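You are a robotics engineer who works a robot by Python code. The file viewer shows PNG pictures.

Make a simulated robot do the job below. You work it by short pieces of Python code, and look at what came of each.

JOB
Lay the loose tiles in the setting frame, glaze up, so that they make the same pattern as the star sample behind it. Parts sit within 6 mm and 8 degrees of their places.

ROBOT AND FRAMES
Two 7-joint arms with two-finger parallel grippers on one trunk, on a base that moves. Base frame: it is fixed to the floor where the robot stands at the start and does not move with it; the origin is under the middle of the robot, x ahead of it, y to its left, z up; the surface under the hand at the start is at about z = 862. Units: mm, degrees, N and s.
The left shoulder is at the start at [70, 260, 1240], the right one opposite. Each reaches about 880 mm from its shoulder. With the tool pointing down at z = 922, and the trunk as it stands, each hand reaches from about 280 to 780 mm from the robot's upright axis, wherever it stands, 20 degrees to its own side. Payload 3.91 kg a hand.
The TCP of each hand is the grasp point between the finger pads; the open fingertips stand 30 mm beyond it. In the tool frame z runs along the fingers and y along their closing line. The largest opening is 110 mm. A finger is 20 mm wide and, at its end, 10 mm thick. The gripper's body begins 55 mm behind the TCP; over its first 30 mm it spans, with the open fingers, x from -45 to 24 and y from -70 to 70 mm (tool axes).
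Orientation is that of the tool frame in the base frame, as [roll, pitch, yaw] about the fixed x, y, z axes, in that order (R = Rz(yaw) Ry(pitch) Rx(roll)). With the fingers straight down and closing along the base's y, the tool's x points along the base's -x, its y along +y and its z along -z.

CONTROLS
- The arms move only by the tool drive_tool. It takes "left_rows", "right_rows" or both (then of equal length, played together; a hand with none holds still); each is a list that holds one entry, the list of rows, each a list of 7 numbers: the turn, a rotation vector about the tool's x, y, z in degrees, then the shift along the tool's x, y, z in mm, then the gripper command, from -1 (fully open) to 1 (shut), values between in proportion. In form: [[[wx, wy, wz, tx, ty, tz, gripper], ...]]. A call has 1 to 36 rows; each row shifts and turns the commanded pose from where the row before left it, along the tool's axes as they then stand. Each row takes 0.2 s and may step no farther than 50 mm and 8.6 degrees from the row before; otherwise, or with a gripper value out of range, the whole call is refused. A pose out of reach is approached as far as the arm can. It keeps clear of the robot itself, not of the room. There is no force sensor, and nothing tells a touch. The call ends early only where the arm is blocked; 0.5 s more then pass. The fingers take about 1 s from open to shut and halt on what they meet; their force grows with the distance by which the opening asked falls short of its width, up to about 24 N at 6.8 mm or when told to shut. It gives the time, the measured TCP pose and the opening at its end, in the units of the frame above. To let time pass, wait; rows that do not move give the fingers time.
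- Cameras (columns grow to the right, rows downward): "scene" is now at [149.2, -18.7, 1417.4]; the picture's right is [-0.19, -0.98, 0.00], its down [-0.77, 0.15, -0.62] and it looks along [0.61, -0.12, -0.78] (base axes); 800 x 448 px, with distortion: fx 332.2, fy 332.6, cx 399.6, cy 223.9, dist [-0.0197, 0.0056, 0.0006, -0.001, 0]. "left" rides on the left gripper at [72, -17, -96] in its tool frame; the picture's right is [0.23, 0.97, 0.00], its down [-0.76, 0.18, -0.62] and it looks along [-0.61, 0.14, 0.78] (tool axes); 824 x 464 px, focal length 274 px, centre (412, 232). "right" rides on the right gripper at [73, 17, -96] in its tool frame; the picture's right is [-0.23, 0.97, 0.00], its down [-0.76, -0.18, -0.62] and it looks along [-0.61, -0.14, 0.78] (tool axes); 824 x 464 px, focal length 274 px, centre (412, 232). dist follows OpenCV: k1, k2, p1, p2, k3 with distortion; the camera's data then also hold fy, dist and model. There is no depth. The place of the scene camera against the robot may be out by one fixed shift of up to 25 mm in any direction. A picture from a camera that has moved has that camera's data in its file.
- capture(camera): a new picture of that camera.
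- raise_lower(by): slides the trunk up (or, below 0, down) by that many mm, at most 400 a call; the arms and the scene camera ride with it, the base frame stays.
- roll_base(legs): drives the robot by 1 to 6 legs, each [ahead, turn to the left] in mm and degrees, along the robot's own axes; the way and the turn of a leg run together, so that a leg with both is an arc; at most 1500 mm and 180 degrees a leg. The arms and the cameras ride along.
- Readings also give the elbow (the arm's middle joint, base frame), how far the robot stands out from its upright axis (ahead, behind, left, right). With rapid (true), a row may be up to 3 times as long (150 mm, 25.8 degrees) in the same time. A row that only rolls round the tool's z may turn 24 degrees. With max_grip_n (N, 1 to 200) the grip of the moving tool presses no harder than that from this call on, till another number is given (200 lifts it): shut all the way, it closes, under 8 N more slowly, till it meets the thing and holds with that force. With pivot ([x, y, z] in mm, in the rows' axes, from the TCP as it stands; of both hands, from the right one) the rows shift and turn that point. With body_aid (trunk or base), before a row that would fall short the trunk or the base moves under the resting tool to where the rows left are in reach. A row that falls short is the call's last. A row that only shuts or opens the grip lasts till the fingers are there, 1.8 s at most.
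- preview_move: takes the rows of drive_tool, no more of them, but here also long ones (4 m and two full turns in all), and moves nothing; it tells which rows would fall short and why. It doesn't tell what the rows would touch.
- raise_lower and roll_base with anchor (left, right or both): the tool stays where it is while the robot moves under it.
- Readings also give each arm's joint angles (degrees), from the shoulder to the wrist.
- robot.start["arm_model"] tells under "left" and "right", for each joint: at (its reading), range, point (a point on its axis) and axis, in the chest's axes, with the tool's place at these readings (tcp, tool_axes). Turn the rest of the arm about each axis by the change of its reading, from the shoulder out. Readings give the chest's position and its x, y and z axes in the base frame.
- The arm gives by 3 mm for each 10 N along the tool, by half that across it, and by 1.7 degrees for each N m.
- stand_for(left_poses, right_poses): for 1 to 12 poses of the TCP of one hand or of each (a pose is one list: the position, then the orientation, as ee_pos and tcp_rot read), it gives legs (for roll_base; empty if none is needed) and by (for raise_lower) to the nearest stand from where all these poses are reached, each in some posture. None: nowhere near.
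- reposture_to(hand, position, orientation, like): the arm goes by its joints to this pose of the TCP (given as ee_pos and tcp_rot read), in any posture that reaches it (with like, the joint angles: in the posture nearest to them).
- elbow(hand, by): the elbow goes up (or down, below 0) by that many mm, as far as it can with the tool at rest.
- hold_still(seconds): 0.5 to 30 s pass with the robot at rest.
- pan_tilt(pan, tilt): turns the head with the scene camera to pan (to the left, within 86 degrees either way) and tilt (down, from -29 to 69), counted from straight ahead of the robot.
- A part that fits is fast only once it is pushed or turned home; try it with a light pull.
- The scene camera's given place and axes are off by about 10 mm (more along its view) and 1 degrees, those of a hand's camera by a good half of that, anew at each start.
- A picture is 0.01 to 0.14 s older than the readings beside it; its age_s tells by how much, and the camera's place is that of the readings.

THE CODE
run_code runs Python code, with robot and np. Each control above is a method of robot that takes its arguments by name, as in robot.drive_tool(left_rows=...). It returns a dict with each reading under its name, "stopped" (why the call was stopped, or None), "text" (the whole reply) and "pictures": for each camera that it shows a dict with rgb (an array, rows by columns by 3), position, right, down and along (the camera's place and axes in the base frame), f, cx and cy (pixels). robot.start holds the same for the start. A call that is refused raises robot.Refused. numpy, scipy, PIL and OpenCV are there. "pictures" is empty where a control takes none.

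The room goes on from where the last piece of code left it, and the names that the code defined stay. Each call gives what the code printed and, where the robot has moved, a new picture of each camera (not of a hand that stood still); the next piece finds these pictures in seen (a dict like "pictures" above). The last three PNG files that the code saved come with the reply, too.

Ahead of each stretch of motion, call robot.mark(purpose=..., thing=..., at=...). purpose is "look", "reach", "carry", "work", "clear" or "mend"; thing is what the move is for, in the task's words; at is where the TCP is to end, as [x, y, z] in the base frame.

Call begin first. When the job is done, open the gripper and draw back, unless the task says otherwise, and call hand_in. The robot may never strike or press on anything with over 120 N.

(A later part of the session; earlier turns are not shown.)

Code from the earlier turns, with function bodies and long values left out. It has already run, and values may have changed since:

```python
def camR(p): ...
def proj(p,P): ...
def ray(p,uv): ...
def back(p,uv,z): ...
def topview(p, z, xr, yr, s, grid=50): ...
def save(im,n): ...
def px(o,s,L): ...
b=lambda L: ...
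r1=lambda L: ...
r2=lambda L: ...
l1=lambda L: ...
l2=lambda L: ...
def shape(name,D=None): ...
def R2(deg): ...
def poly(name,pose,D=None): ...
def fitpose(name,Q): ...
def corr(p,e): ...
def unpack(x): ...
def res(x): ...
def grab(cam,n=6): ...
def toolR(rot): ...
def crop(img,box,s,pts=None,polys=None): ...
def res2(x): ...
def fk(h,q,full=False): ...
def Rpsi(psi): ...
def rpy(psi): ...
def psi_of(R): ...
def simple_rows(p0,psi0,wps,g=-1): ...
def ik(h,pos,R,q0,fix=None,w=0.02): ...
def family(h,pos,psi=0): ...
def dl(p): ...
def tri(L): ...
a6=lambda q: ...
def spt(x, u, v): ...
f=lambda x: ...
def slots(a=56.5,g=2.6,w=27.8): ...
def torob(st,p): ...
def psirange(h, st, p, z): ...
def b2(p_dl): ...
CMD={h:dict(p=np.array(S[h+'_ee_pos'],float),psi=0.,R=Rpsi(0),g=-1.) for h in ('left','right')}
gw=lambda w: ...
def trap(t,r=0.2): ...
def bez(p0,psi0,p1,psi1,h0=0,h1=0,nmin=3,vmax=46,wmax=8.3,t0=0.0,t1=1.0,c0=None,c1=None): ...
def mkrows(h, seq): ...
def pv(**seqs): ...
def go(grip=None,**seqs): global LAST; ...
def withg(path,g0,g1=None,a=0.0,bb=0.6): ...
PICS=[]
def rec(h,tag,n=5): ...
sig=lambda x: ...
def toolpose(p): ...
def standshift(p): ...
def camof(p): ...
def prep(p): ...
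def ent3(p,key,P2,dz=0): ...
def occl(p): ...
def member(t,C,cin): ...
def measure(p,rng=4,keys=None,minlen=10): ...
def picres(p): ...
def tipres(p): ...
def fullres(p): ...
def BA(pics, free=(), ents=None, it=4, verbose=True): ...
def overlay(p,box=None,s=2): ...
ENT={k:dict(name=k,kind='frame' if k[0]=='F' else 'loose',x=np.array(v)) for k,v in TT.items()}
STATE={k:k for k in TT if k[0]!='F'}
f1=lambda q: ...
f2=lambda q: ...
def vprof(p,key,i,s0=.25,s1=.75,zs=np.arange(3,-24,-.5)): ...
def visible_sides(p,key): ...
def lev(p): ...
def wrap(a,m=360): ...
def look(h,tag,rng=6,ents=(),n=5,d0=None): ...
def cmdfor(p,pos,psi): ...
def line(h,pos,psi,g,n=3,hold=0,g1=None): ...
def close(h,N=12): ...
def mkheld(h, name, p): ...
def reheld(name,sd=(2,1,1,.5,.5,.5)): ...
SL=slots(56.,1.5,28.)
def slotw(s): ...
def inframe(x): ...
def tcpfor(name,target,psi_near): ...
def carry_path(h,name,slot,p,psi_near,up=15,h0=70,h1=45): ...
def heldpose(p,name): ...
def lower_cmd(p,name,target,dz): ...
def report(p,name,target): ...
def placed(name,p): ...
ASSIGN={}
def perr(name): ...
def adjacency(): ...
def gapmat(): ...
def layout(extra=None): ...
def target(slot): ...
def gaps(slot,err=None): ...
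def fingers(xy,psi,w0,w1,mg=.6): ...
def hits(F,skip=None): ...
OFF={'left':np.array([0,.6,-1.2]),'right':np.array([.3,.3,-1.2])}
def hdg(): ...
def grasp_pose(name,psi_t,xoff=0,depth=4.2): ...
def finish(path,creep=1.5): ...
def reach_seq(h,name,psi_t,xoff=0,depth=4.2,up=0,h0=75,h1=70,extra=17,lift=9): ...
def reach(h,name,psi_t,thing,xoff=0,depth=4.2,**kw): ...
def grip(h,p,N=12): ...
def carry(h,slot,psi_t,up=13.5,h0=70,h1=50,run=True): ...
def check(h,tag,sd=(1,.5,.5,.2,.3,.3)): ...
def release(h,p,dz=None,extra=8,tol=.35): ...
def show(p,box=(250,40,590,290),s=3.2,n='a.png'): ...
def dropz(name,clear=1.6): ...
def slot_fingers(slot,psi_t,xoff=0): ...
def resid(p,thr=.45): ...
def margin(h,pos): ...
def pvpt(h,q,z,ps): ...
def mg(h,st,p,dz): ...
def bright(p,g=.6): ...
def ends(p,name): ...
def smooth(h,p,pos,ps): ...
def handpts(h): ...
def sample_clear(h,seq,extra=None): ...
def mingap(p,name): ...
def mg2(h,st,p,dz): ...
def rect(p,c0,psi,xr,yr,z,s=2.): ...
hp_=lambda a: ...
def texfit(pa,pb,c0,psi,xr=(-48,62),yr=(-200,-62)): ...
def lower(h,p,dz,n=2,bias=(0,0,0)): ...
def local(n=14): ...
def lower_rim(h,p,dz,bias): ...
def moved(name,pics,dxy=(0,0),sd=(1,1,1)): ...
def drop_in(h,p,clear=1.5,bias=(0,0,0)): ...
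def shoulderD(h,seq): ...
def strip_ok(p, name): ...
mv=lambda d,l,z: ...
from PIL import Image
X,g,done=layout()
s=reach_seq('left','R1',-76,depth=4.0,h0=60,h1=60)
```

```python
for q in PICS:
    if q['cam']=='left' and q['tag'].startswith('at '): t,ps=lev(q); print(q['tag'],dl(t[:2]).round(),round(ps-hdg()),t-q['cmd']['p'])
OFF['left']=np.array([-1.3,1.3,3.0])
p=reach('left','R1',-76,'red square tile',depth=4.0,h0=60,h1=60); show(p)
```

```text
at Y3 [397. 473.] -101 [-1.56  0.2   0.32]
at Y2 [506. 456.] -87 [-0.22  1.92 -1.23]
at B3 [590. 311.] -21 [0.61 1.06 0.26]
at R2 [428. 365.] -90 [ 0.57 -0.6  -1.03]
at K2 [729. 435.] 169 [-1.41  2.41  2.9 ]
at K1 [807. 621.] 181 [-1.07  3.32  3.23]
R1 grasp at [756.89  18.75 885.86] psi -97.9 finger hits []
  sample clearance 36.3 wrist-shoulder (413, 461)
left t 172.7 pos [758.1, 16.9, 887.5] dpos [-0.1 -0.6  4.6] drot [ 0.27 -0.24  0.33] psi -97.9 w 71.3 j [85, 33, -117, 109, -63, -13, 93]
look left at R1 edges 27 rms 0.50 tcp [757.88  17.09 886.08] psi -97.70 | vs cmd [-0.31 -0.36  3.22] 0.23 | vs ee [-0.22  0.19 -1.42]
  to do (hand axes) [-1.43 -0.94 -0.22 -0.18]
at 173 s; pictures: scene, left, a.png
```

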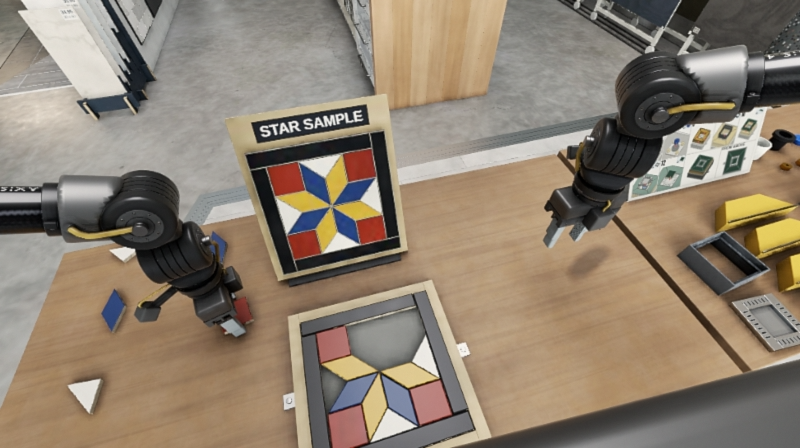

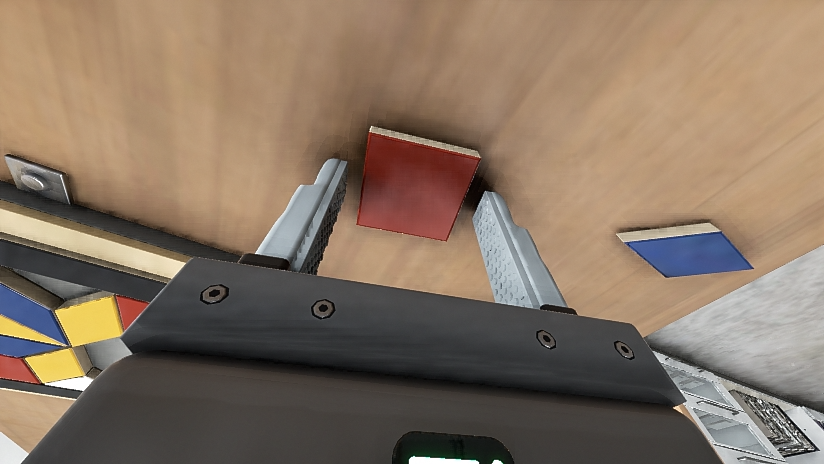

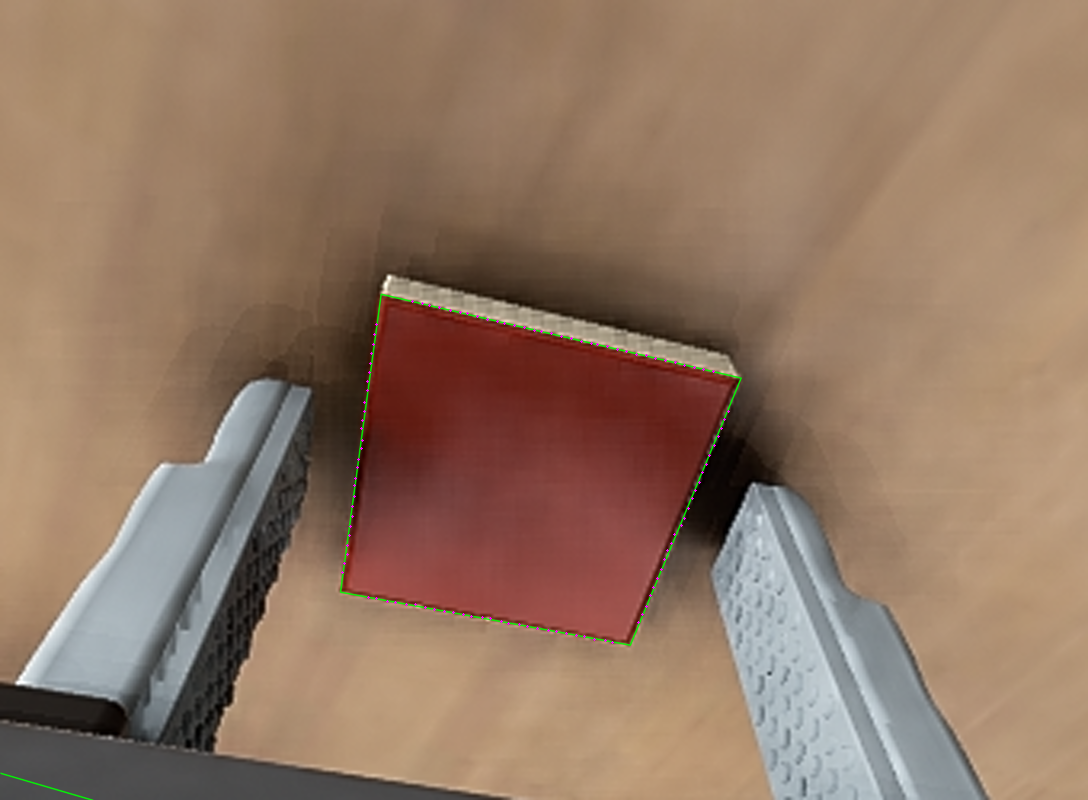

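```python
p=grip('left',p,N=16); show(p)
OFF['left']=np.array([-0.4,0,3.0])
print(carry('left','Rs7',-90,up=13,h0=70,h1=50,dry=True))
```

```text
left t 174.0 pos [757.8, 17.1, 887.3] dpos [-0.4 -0.4  4.4] drot [ 0.09 -0.11  0.13] psi -97.9 w 53.9 j [85, 33, -117, 109, -63, -13, 93]
  held [ -1.49  -0.35  90.06 -26.16   0.03  -0.23] edges [0, 1, 2, 3] rms 0.46 vs cmd [-0.62  0.02  3.22]
  sample clearance 38.9 wrist-shoulder (408, 489)
(14, 'every row is in reach')
at 174 s; pictures: scene, left, a.png
```

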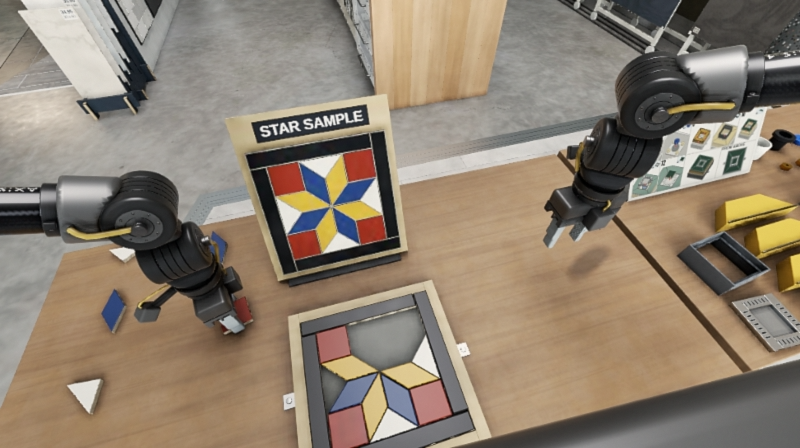

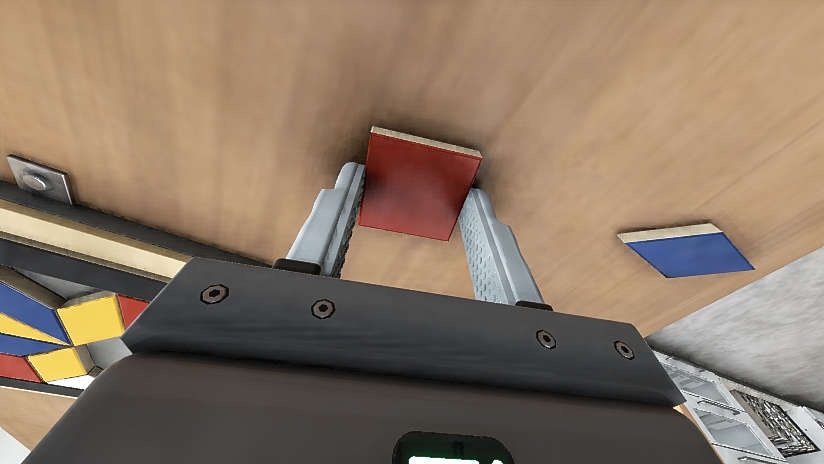

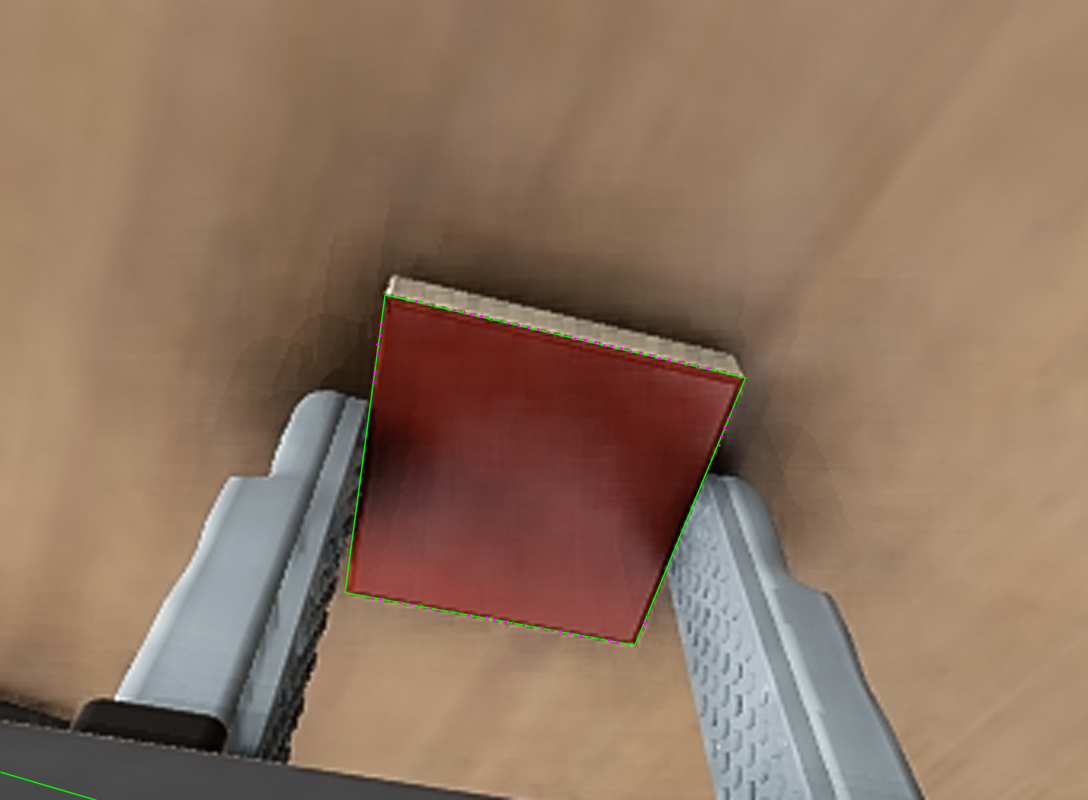

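```python
p=carry('left','Rs7',-90,up=13,h0=70,h1=50); show(p)
```

```text
sample clearance 38.9 wrist-shoulder (408, 489)
left t 177.1 pos [534.9, -230.4, 910.0] dpos [0.  0.8 2. ] drot [0.13 0.05 0.15] psi -112.4 w 53.9 j [87, -16, -114, 96, -68, -5, 116]
look left hover R1 edges 26 rms 0.78 tcp [ 535.45 -230.92  910.7 ] psi -112.16 | vs cmd [0.58 0.24 2.7 ] 0.20 | vs ee [ 0.55 -0.52  0.7 ]
  own resid [ 0.   0.  -0.   0.1  0.3  0.2 -0.1 -0.1]
R1 err in frame [0.69 0.54 0.12] height above seat 12.72 in hand [ -1.46  -0.38  90.03 -26.14  -0.01  -0.38]
  target shift [ 1.19 -0.97 -0.09] gaps {'Bs6': [2.0, 2.0], 'Ys7': [1.9, 1.9], 'Ks0*': [1.1, 1.1], 'Ks6*': [2.6, 2.7]} held edges [0, 1, 2, 3]
  fingers over ['K1'] tips above glaze edge 8.9
at 177 s; pictures: scene, left, a.png
```

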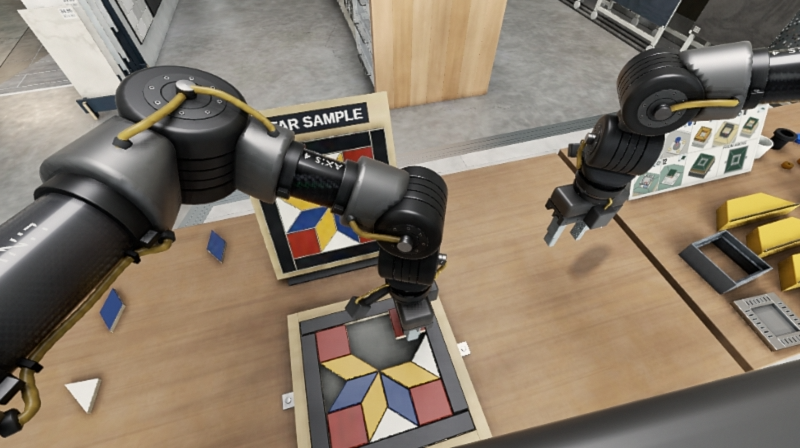

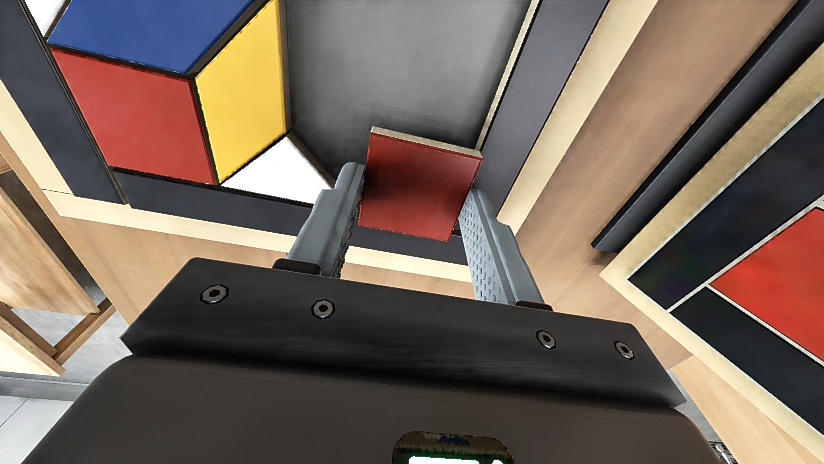

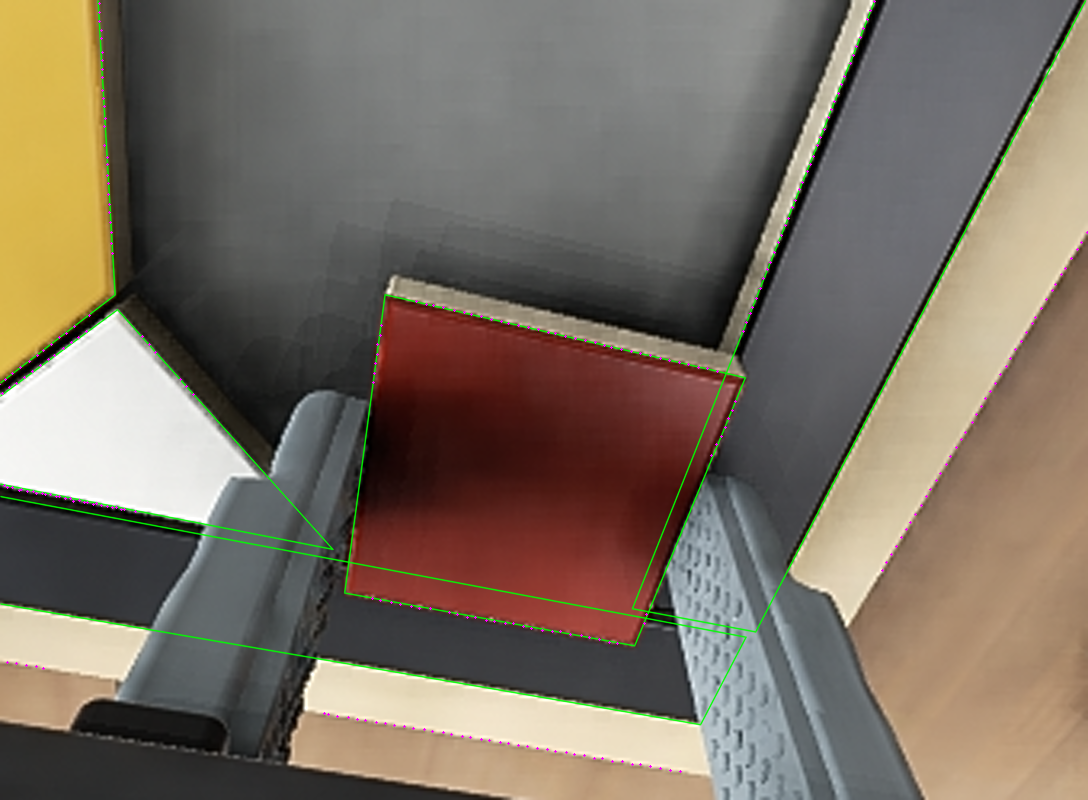

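```python
p=drop_in('left',p); show(p)
```

```text
left t 178.1 pos [534.7, -230.7, 902.4] dpos [0.7 0.7 1.7] drot [0.13 0.05 0.27] psi -112.5 w 53.9 j [86, -17, -114, 95, -67, -6, 116]
look left down R1 edges 26 rms 0.71 tcp [ 534.41 -231.5   903.87] psi -112.19 | vs cmd [ 0.39 -0.11  3.13] 0.28 | vs ee [-0.29 -0.8   1.47]
  own resid [ 0.   0.  -0.   0.1  0.2  0.1  0.3  0.3]
R1 err in frame [-0.13 -0.38  0.11] height above seat 5.93 in hand [ -1.48  -0.35  90.06 -26.09   0.01  -0.42]
  target shift [ 1.21 -0.97 -0.09] gaps {'Bs6': [1.8, 1.6], 'Ys7': [2.3, 2.1], 'Ks0*': [1.9, 1.9], 'Ks6*': [1.7, 1.8]} held edges [0, 1, 2, 3]
  fingers over ['K1'] tips above glaze edge 2.0
left t 178.9 pos [533.9, -230.9, 902.7] dpos [-0.1  0.5  2. ] drot [0.22 0.02 0.27] psi -112.5 w 62.9 j [86, -17, -114, 95, -67, -6, 116]
look left open R1 edges 26 rms 0.64 tcp [ 534.25 -232.1   903.16] psi -112.19 | vs cmd [ 0.23 -0.71  2.42] 0.29 | vs ee [ 0.35 -1.2   0.46]
  PLACED R1 Rs7 [ 1.21 -1.89 -0.05] gaps {'Bs6': [1.8, 1.7], 'Ys7': [2.5, 2.3], 'Ks0*': [1.8, 1.7], 'Ks6*': [1.2, 1.2]} edges [0, 1, 2, 3] own rms 0.31
at 179 s; pictures: scene, left, a.png
```

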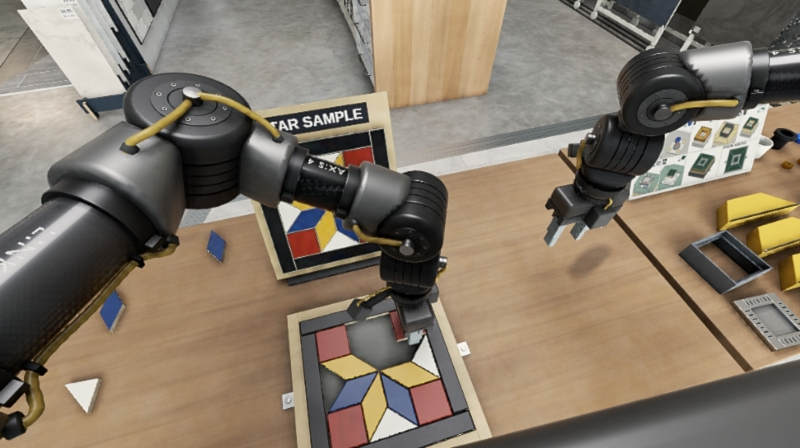

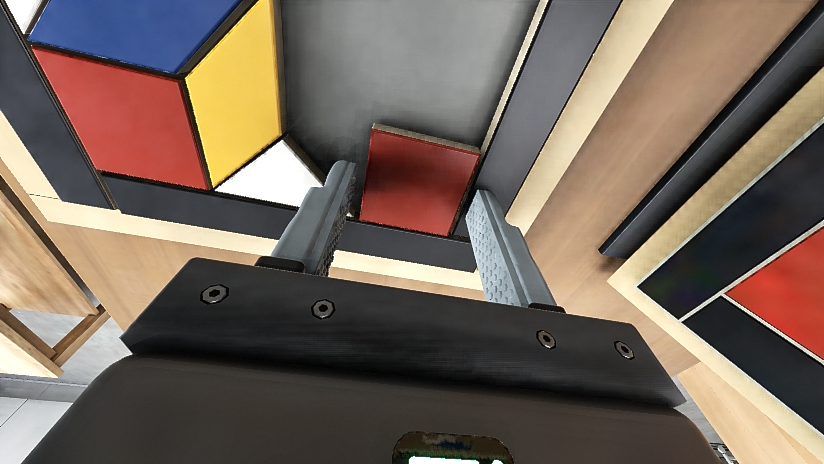

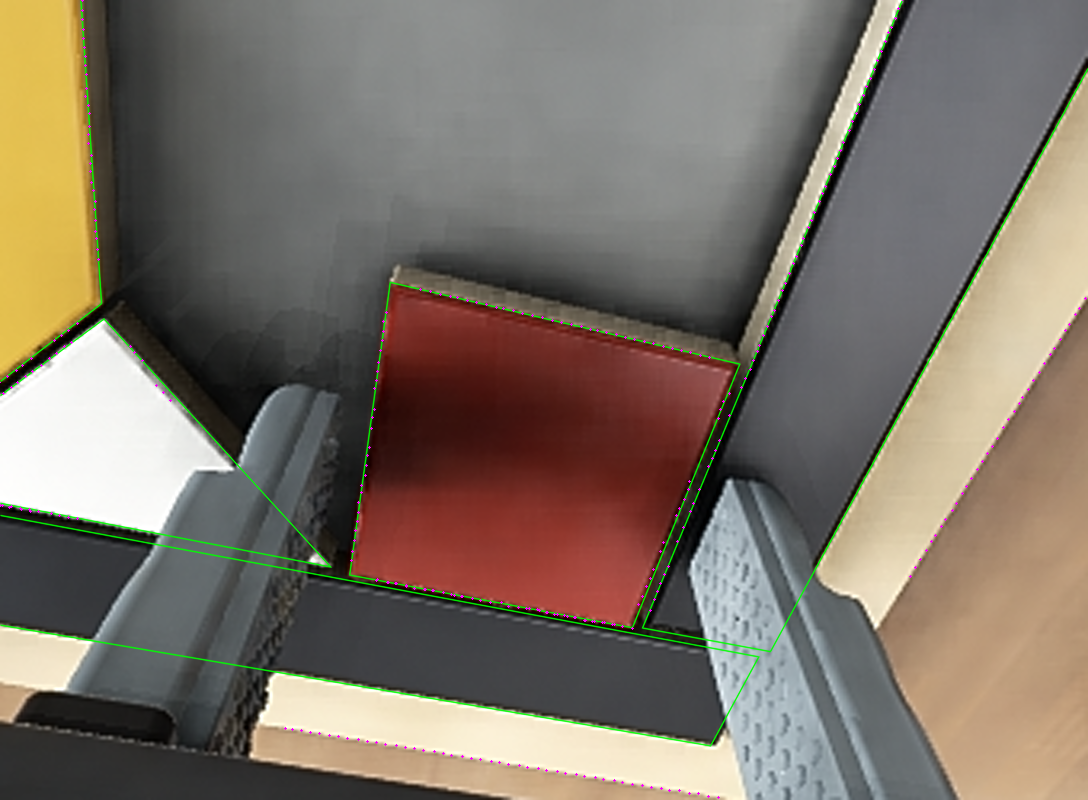

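```python
OFF['left']=np.array([-1.1,2.2,3.1])
s=reach_seq('left','B1',-148,depth=4.0); print(len(s),pv(left=s),sample_clear('left',s),shoulderD('left',s))
p=reach('left','B1',-148,'blue rhombus tile',depth=4.0); show(p)
```

```text
B1 grasp at [913.93 205.38 885.86] psi -170.4 finger hits []
25 every row is in reach 50.7 (395, 535)
B1 grasp at [913.93 205.38 885.86] psi -170.4 finger hits []
  sample clearance 50.7 wrist-shoulder (395, 535)
left t 184.4 pos [915.0, 203.1, 885.7] dpos [-0.  -0.1  2.9] drot [0.1  0.02 0.28] psi -170.4 w 55.4 j [90, 53, -125, 84, -55, 3, -21]
look left at B1 edges 8 rms 0.19 tcp [914.13 204.4  886.29] psi -170.11 | vs cmd [-0.9   1.23  3.52] 0.27 | vs ee [-0.87  1.3   0.59]
  to do (hand axes) [ 0.09 -0.9  -0.42 -0.25]
at 184 s; pictures: scene, left, a.png
```

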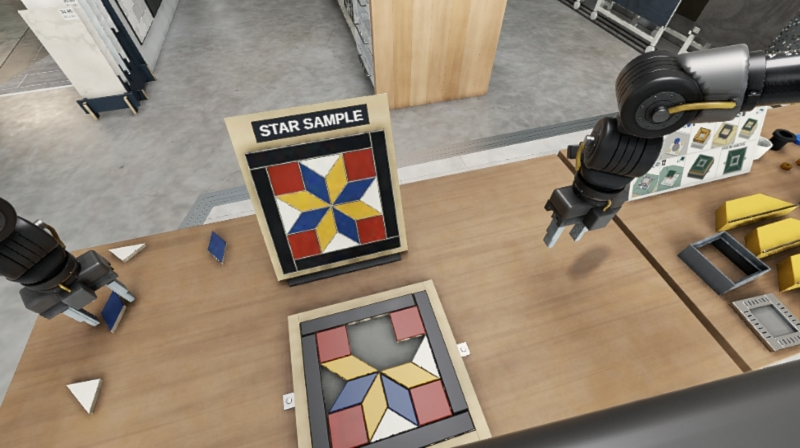

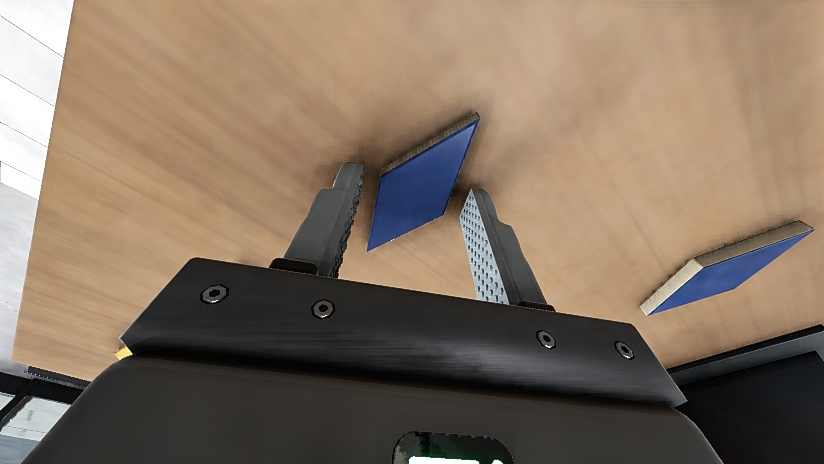

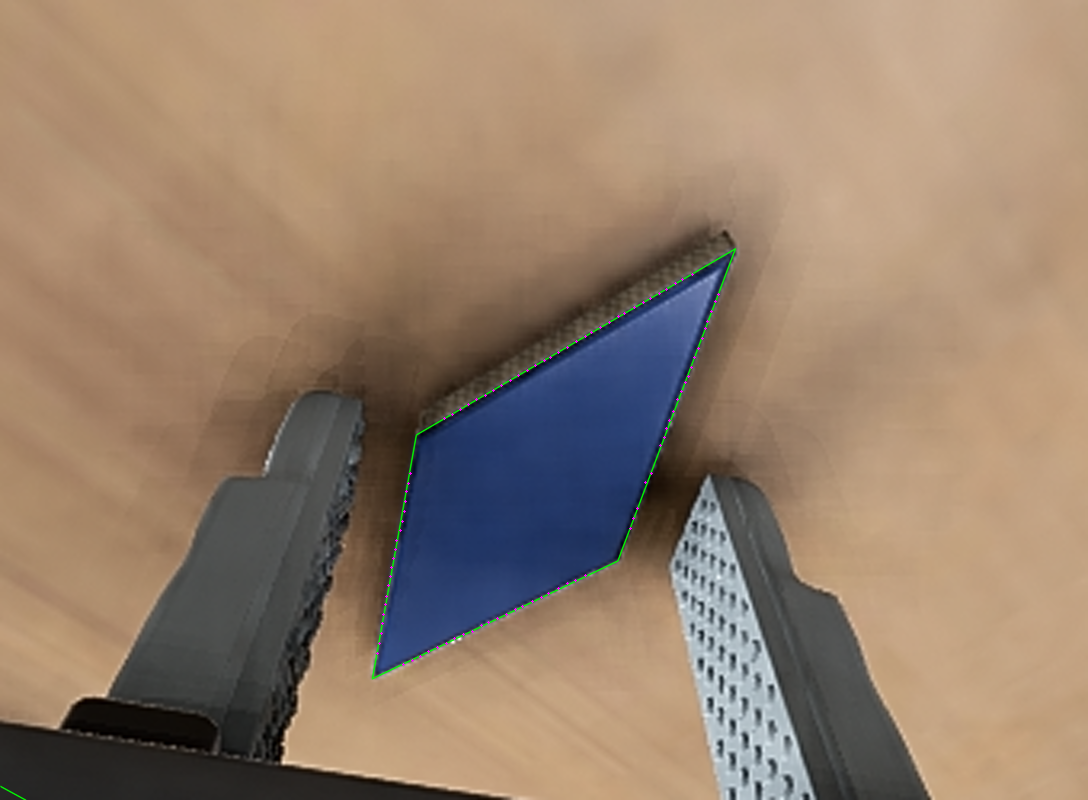

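```python
p=grip('left',p,N=12); show(p)
for q in PICS:
    if q['cam']=='left' and q['tag'].startswith('hover '): t,ps=lev(q); print(q['tag'],dl(t[:2]).round(),round(ps-hdg()),t-q['cmd']['p'])
OFF['left']=np.array([-0.2,0,3.0])
print(carry('left','Bs6',-225,up=13,h0=70,h1=50,dry=True))
```

```text
left t 185.6 pos [914.7, 203.5, 885.4] dpos [-0.3  0.3  2.6] drot [0.08 0.12 0.28] psi -170.4 w 37.5 j [90, 53, -125, 84, -55, 3, -21]
  held [ -0.42  -0.43 157.3  -25.5   -0.07   0.28] edges [0, 2, 3] rms 0.19 vs cmd [-1.26  0.86  2.53]
hover R3 [446. 127.] -90 [ 0.23  1.8  -1.89]
hover Y3 [466.  79.] -45 [ 1.62  0.53 -0.37]
hover Y2 [534. 105.] -89 [ 1.14  0.36 -0.36]
hover B3 [493. 105.] -89 [ 0.33 -0.21 -0.6 ]
hover K2 [499. 166.] 180 [-1.77 -0.01  3.24]
hover K1 [625.  72.] -90 [0.72 0.1  3.37]
hover R1 [583. -12.] -90 [0.64 0.18 2.72]
  sample clearance 63.8 wrist-shoulder (373, 535)
(24, 'every row is in reach')
at 186 s; pictures: scene, left, a.png
```

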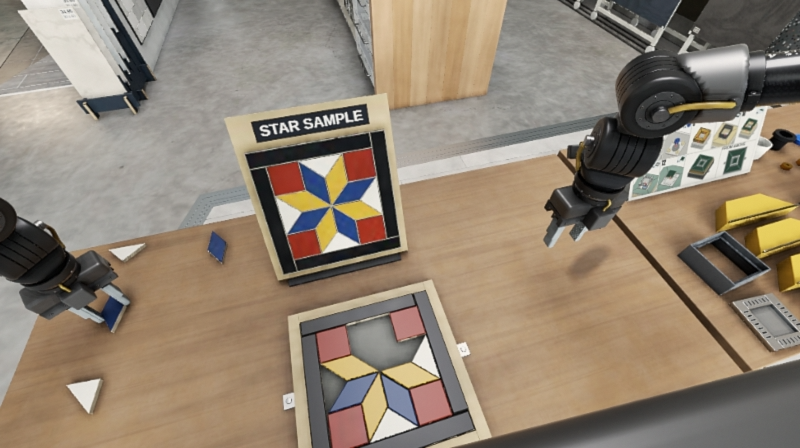

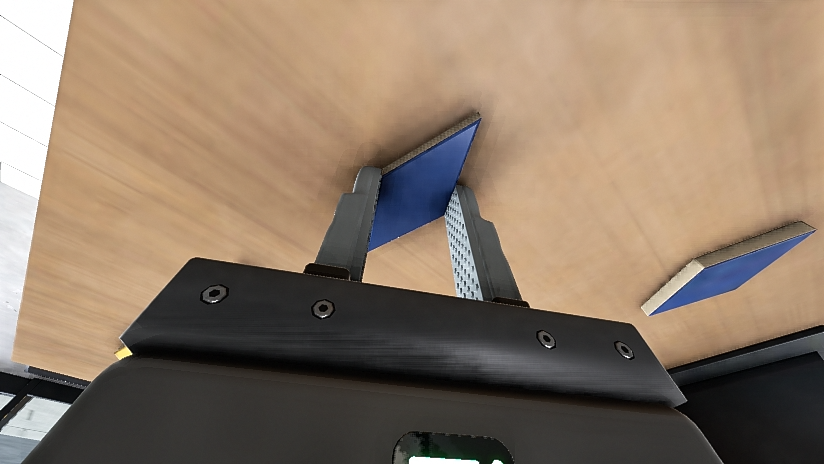

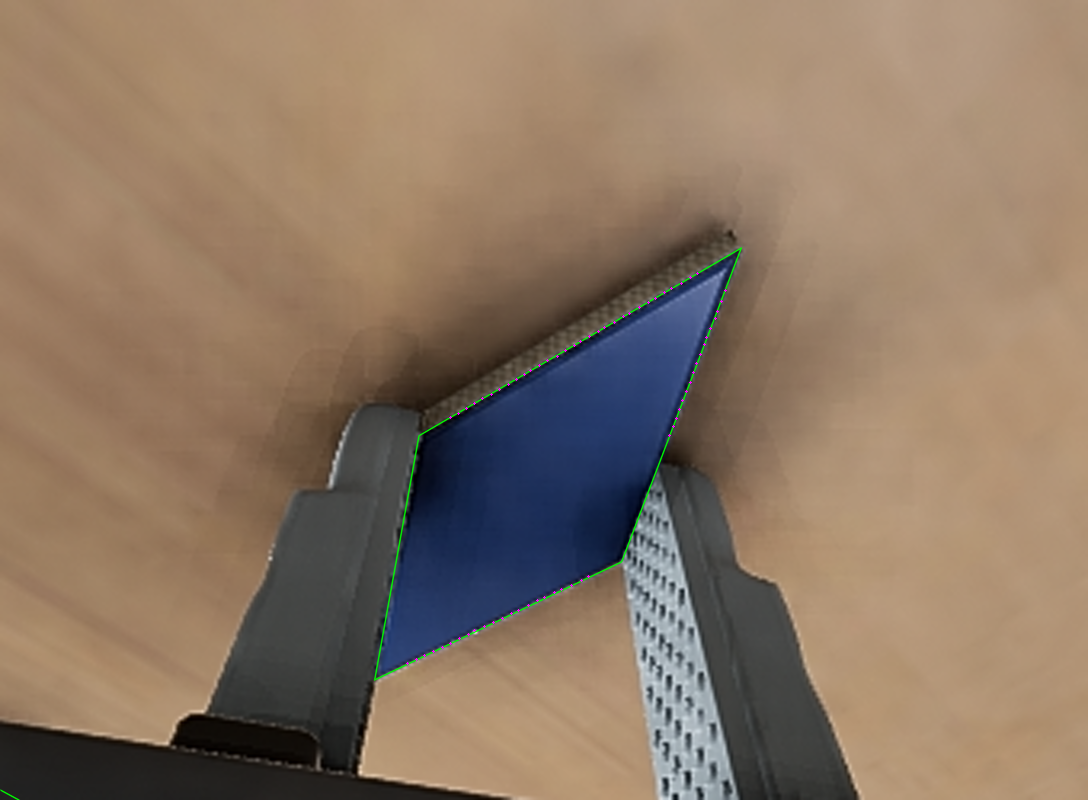

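```python
OFF['left']=np.array([-1.0,-0.3,3.0])
p=carry('left','Bs6',-225,up=13,h0=70,h1=55); show(p)
```

```text
sample clearance 60.2 wrist-shoulder (373, 535)
left t 190.6 pos [497.8, -193.4, 910.0] dpos [-0.7 -0.9  2.7] drot [0.05 0.13 0.39] psi -247.2 w 37.8 j [85, -17, -114, 106, -70, -10, -8]
look left hover B1 edges 29 rms 0.66 tcp [ 498.39 -192.18  909.98] psi 113.17 | vs cmd [-0.09  0.35  2.63] 0.37 | vs ee [ 0.59  1.22 -0.02]
  own resid [-0.1 -0.2 -0.2 -0.3  0.  -0.2]
B1 err in frame [0.55 0.94 0.39] height above seat 12.55 in hand [ -0.37  -0.46 157.31 -25.54  -0.16   0.42]
  target shift [ 1.06 -0.77 -0.26] gaps {'Ys5*': [2.2, 2.1], 'Ys7': [1.4, 1.9], 'Rs7*': [1.0, 1.2], 'Ws6*': [2.8, 3.3]} held edges [0, 2, 3]
  fingers over ['Y4', 'W4'] tips above glaze edge 8.1
at 191 s; pictures: scene, left, a.png
```

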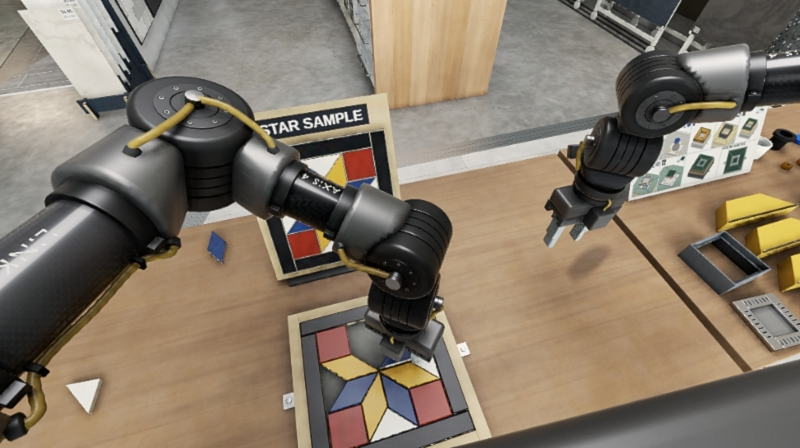

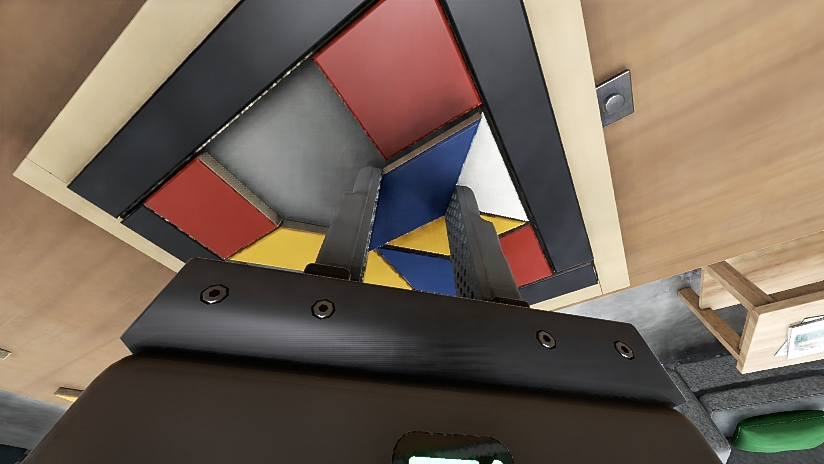

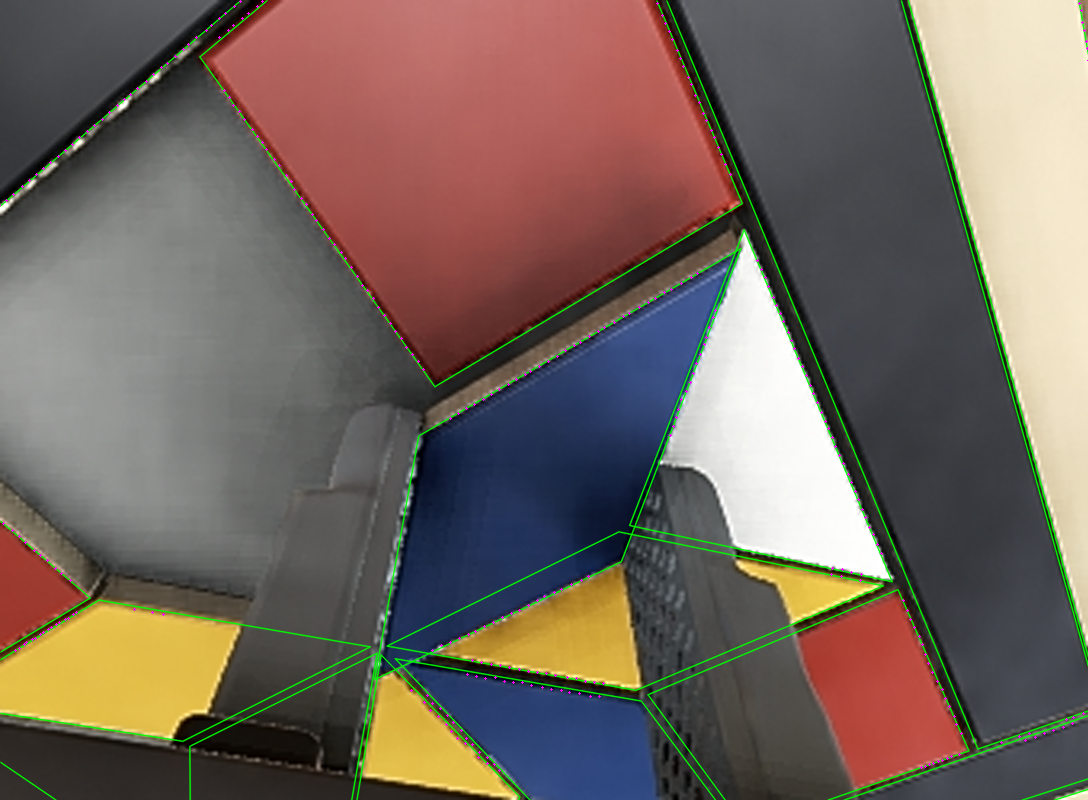

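```python
p=drop_in('left',p); show(p)
```

```text
left t 191.5 pos [497.6, -192.3, 903.4] dpos [-0.   0.9  2.5] drot [0.15 0.17 0.08] psi -247.6 w 37.8 j [85, -17, -114, 106, -69, -11, -9]
look left down B1 edges 27 rms 0.65 tcp [ 497.67 -191.96  903.31] psi 112.61 | vs cmd [0.06 1.23 2.46] 0.19 | vs ee [ 0.07  0.34 -0.09]
  own resid [-0.  -0.2 -0.1 -0.2  0.5  0.3]
B1 err in frame [-0.26  0.88 -0.18] height above seat 5.89 in hand [ -0.43  -0.4  157.3  -25.55  -0.23   0.5 ]
  target shift [ 1.08 -0.8  -0.26] gaps {'Ys5*': [1.3, 1.8], 'Ys7': [1.7, 1.8], 'Rs7*': [2.2, 2.0], 'Ws6*': [2.2, 2.2]} held edges [0, 2, 3]
  fingers over ['Y4', 'W4'] tips above glaze edge 1.4
left t 192.4 pos [497.1, -193.7, 903.2] dpos [-0.5  0.1  2.3] drot [0.15 0.17 0.06] psi -247.5 w 46.9 j [85, -17, -114, 105, -69, -11, -9]
look left open B1 edges 31 rms 0.83 tcp [ 497.   -193.27  903.19] psi 112.66 | vs cmd [-0.58  0.55  2.32] 0.12 | vs ee [-0.1   0.43 -0.01]
  PLACED B1 Bs6 [ 0.67 -1.28 -0.02] gaps {'Ys5*': [1.2, 1.3], 'Ys7': [1.9, 2.0], 'Rs7*': [2.1, 2.2], 'Ws6*': [1.1, 1.5]} edges [0, 1, 2, 3] own rms 0.29
at 192 s; pictures: scene, left, a.png
```

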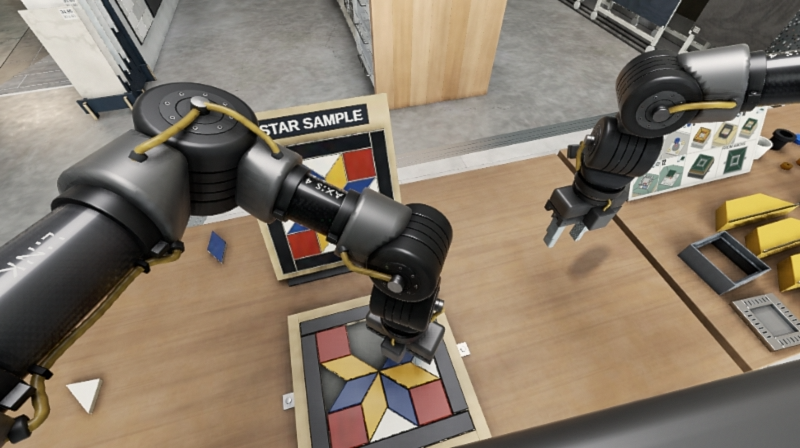

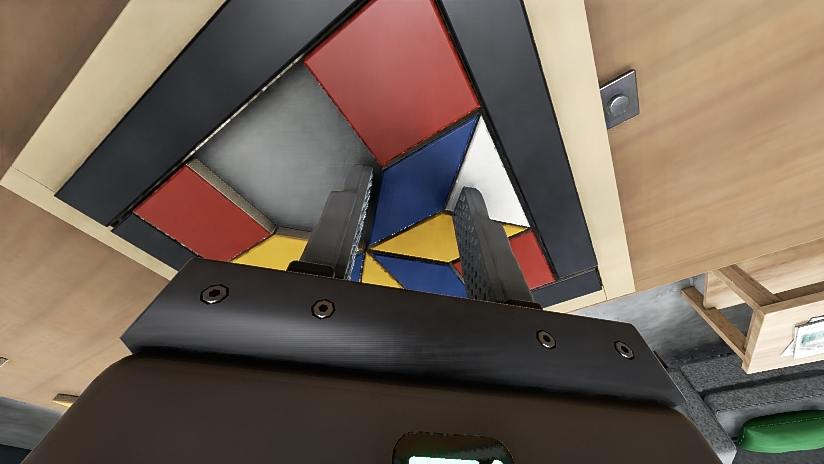

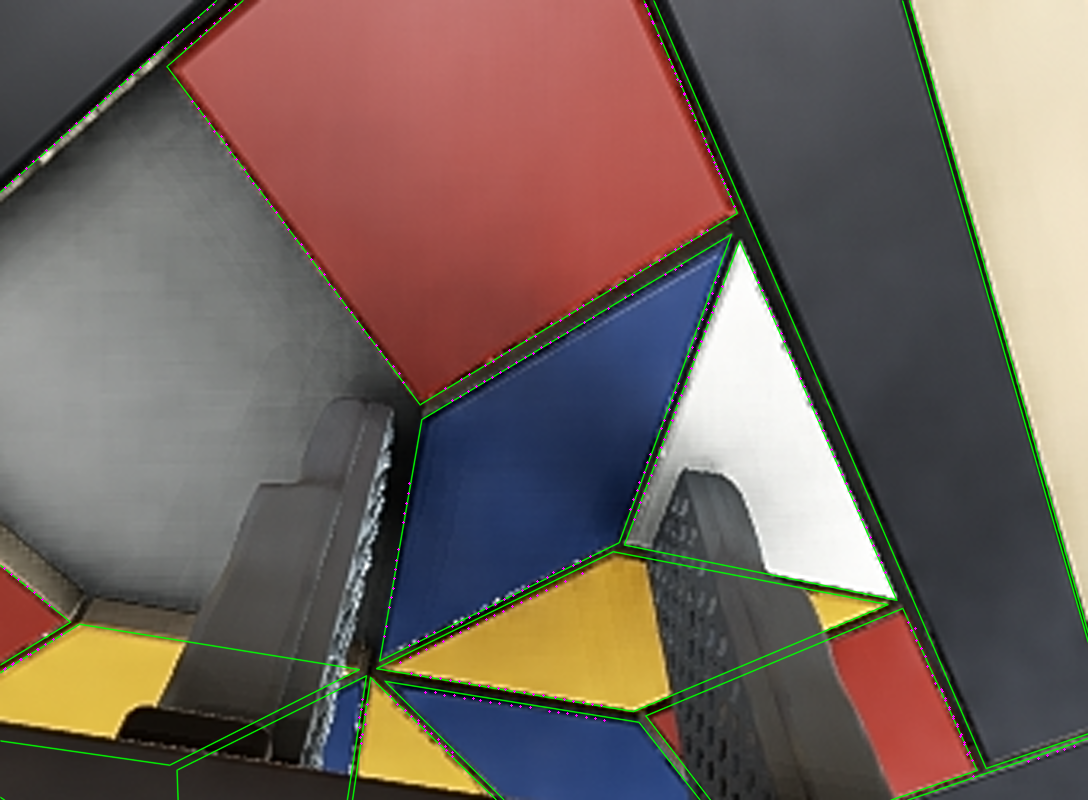

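```python
ARC=np.zeros(2)
def bez(p0,psi0,p1,psi1,h0=0,h1=0,nmin=3,vmax=46,wmax=8.3,t0=0.0,t1=1.0,c0=None,c1=None):
    p0=np.array(p0,float); p1=np.array(p1,float)
    c0=p0+[0,0,h0] if c0 is None else np.array(c0,float); c1=p1+[0,0,h1] if c1 is None else np.array(c1,float)
    for n in range(nmin,80):
        u=np.arange(n+1)/n; t=trap(u,0.15)[:,None]
        P=(1-t)**3*p0+3*t*(1-t)**2*c0+3*t*t*(1-t)*c1+t**3*p1
        s=3*t*t-2*t**3; P=P+4*s*(1-s)*np.r_[b2(ARC),0]
        ps=psi0+(psi1-psi0)*trap((u-t0)/(t1-t0),0.12)
        if np.linalg.norm(np.diff(P,axis=0),axis=1).max()<=vmax and np.abs(np.diff(ps)).max()<=wmax: break
    return [(P[i],float(ps[i])) for i in range(1,n+1)]
exec(open('act.py').read()[0:0])
print(reach_seq.__globals__ is globals())
OFF['left']=np.array([-1.5,1.2,3.1])
for a in (90,105,120):
    ARC=np.array([a,12.]); s=reach_seq('left','Y1',-192,depth=4.0,h0=65,h1=65); print(a,len(s),pv(left=s),sample_clear('left',s),shoulderD('left',s))
print(np.array([np.r_[dl(q[0][:2]),q[0][2],q[1]-hdg()] for q in s]).round())
```

```text
True
Y1 grasp at [649.29 371.49 885.86] psi -214.9 finger hits []
90 25 every row is in reach 100.8 (303, 447)
Y1 grasp at [649.29 371.49 885.86] psi -214.9 finger hits []
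105 25 every row is in reach 88.5 (313, 447)
Y1 grasp at [649.29 371.49 885.86] psi -214.9 finger hits []
120 25 every row is in reach 76.1 (322, 447)
[[ 534.    8.  910. -225.]
 [ 534.    8.  911. -225.]
 [ 535.   10.  916. -225.]
 [ 539.   16.  922. -223.]
 [ 549.   31.  929. -221.]
 [ 562.   55.  935. -219.]
 [ 577.   84.  940. -217.]
 [ 592.  119.  944. -216.]
 [ 605.  158.  946. -214.]
 [ 615.  199.  948. -212.]
 [ 620.  243.  948. -210.]
 [ 621.  288.  947. -208.]
 [ 615.  332.  945. -206.]
 [ 604.  376.  942. -204.]
 [ 589.  417.  938. -202.]
 [ 569.  456.  933. -200.]
 [ 547.  491.  927. -199.]
 [ 524.  522.  921. -197.]
 [ 502.  548.  913. -195.]
 [ 483.  568.  905. -193.]
 [ 470.  581.  897. -193.]
 [ 465.  587.  890. -193.]
 [ 463.  588.  886. -193.]
 [ 463.  588.  884. -193.]
 [ 463.  588.  883. -193.]]
at 192 s; pictures: scene
```

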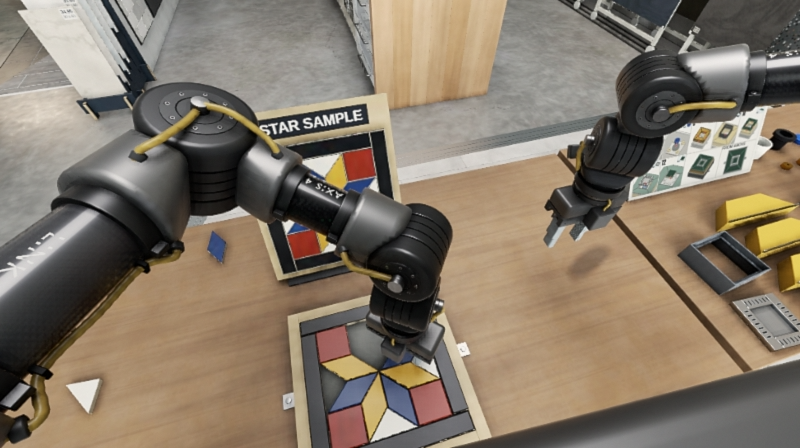

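```python
ARC=np.array([110,12.])
p=reach('left','Y1',-192,'yellow rhombus tile',depth=4.0,h0=65,h1=70); show(p)
```

```text
Y1 grasp at [649.29 371.49 885.86] psi -214.9 finger hits []
  sample clearance 85.1 wrist-shoulder (315, 447)
left t 197.8 pos [649.6, 370.6, 886.1] dpos [-1.2  0.3  3.3] drot [-0.2  -0.11  0.11] psi -214.9 w 54.5 j [84, 98, -128, 128, -53, -25, -76]
look left at Y1 edges 4 rms 0.43 tcp [649.29 371.83 885.73] psi 145.20 | vs cmd [-1.5   1.54  2.97] 0.11 | vs ee [-0.31  1.23 -0.37]
  to do (hand axes) [-1.15 -0.41  0.13 -0.29]
at 198 s; pictures: scene, left, a.png
```

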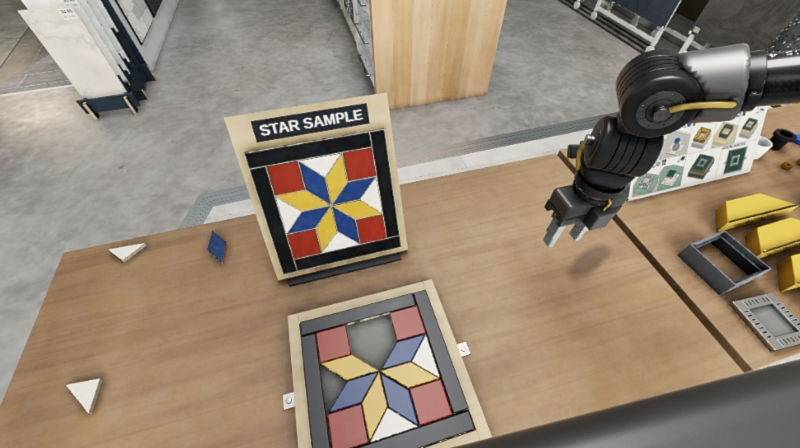

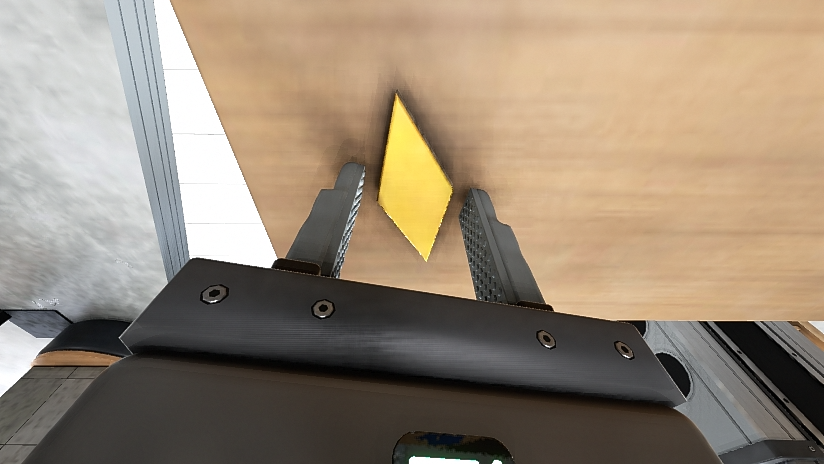

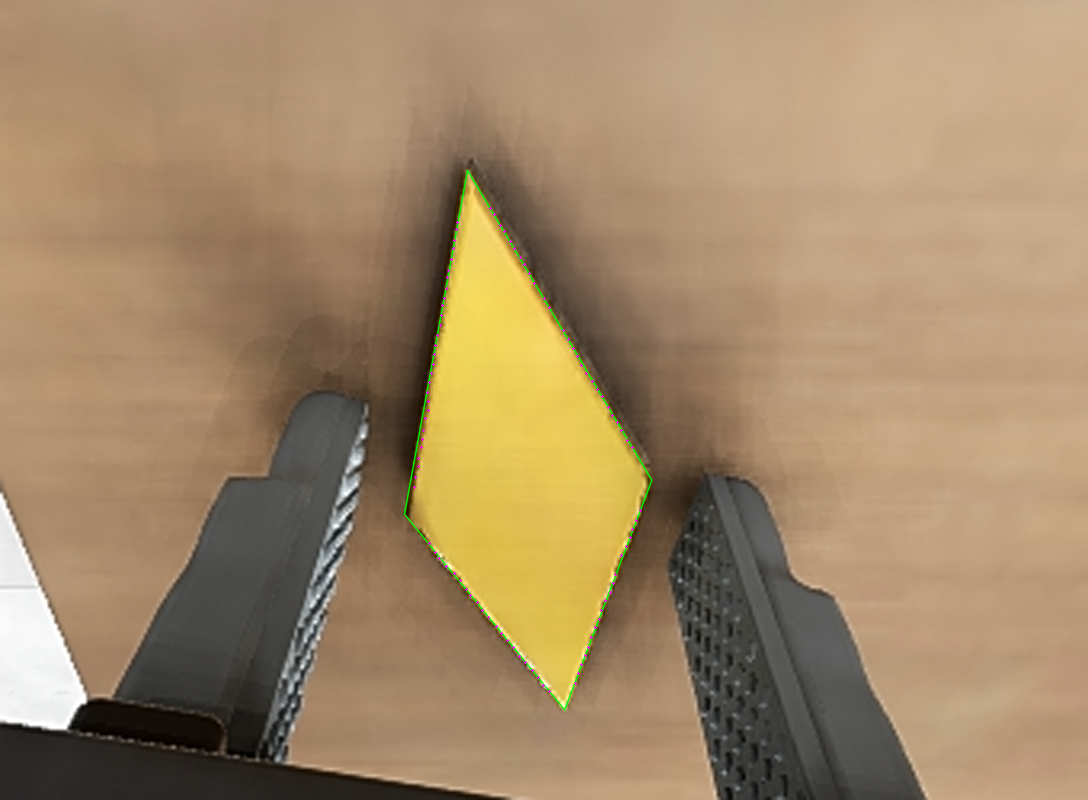

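```python
p=grip('left',p,N=12); show(p)
OFF['left']=np.array([-0.3,0.5,2.6])
for a in (90,105):
    ARC=np.array([a,15.]); print(a,carry('left','Ys7',-225,up=13,h0=70,h1=55,dry=True))
```

```text
left t 199.2 pos [650.0, 370.6, 886.2] dpos [-0.8  0.3  3.4] drot [-0.28 -0.05  0.11] psi -214.9 w 37.4 j [84, 98, -128, 128, -53, -24, -76]
  held [  -0.31   -0.12 -157.48  -26.27   -0.01    0.04] edges [0, 1, 2, 3] rms 0.29 vs cmd [-1.13  1.49  3.35]
  sample clearance 84.3 wrist-shoulder (313, 441)
90 (23, 'every row is in reach')
  sample clearance 72.5 wrist-shoulder (322, 441)
105 (23, 'every row is in reach')
at 199 s; pictures: scene, left, a.png
```

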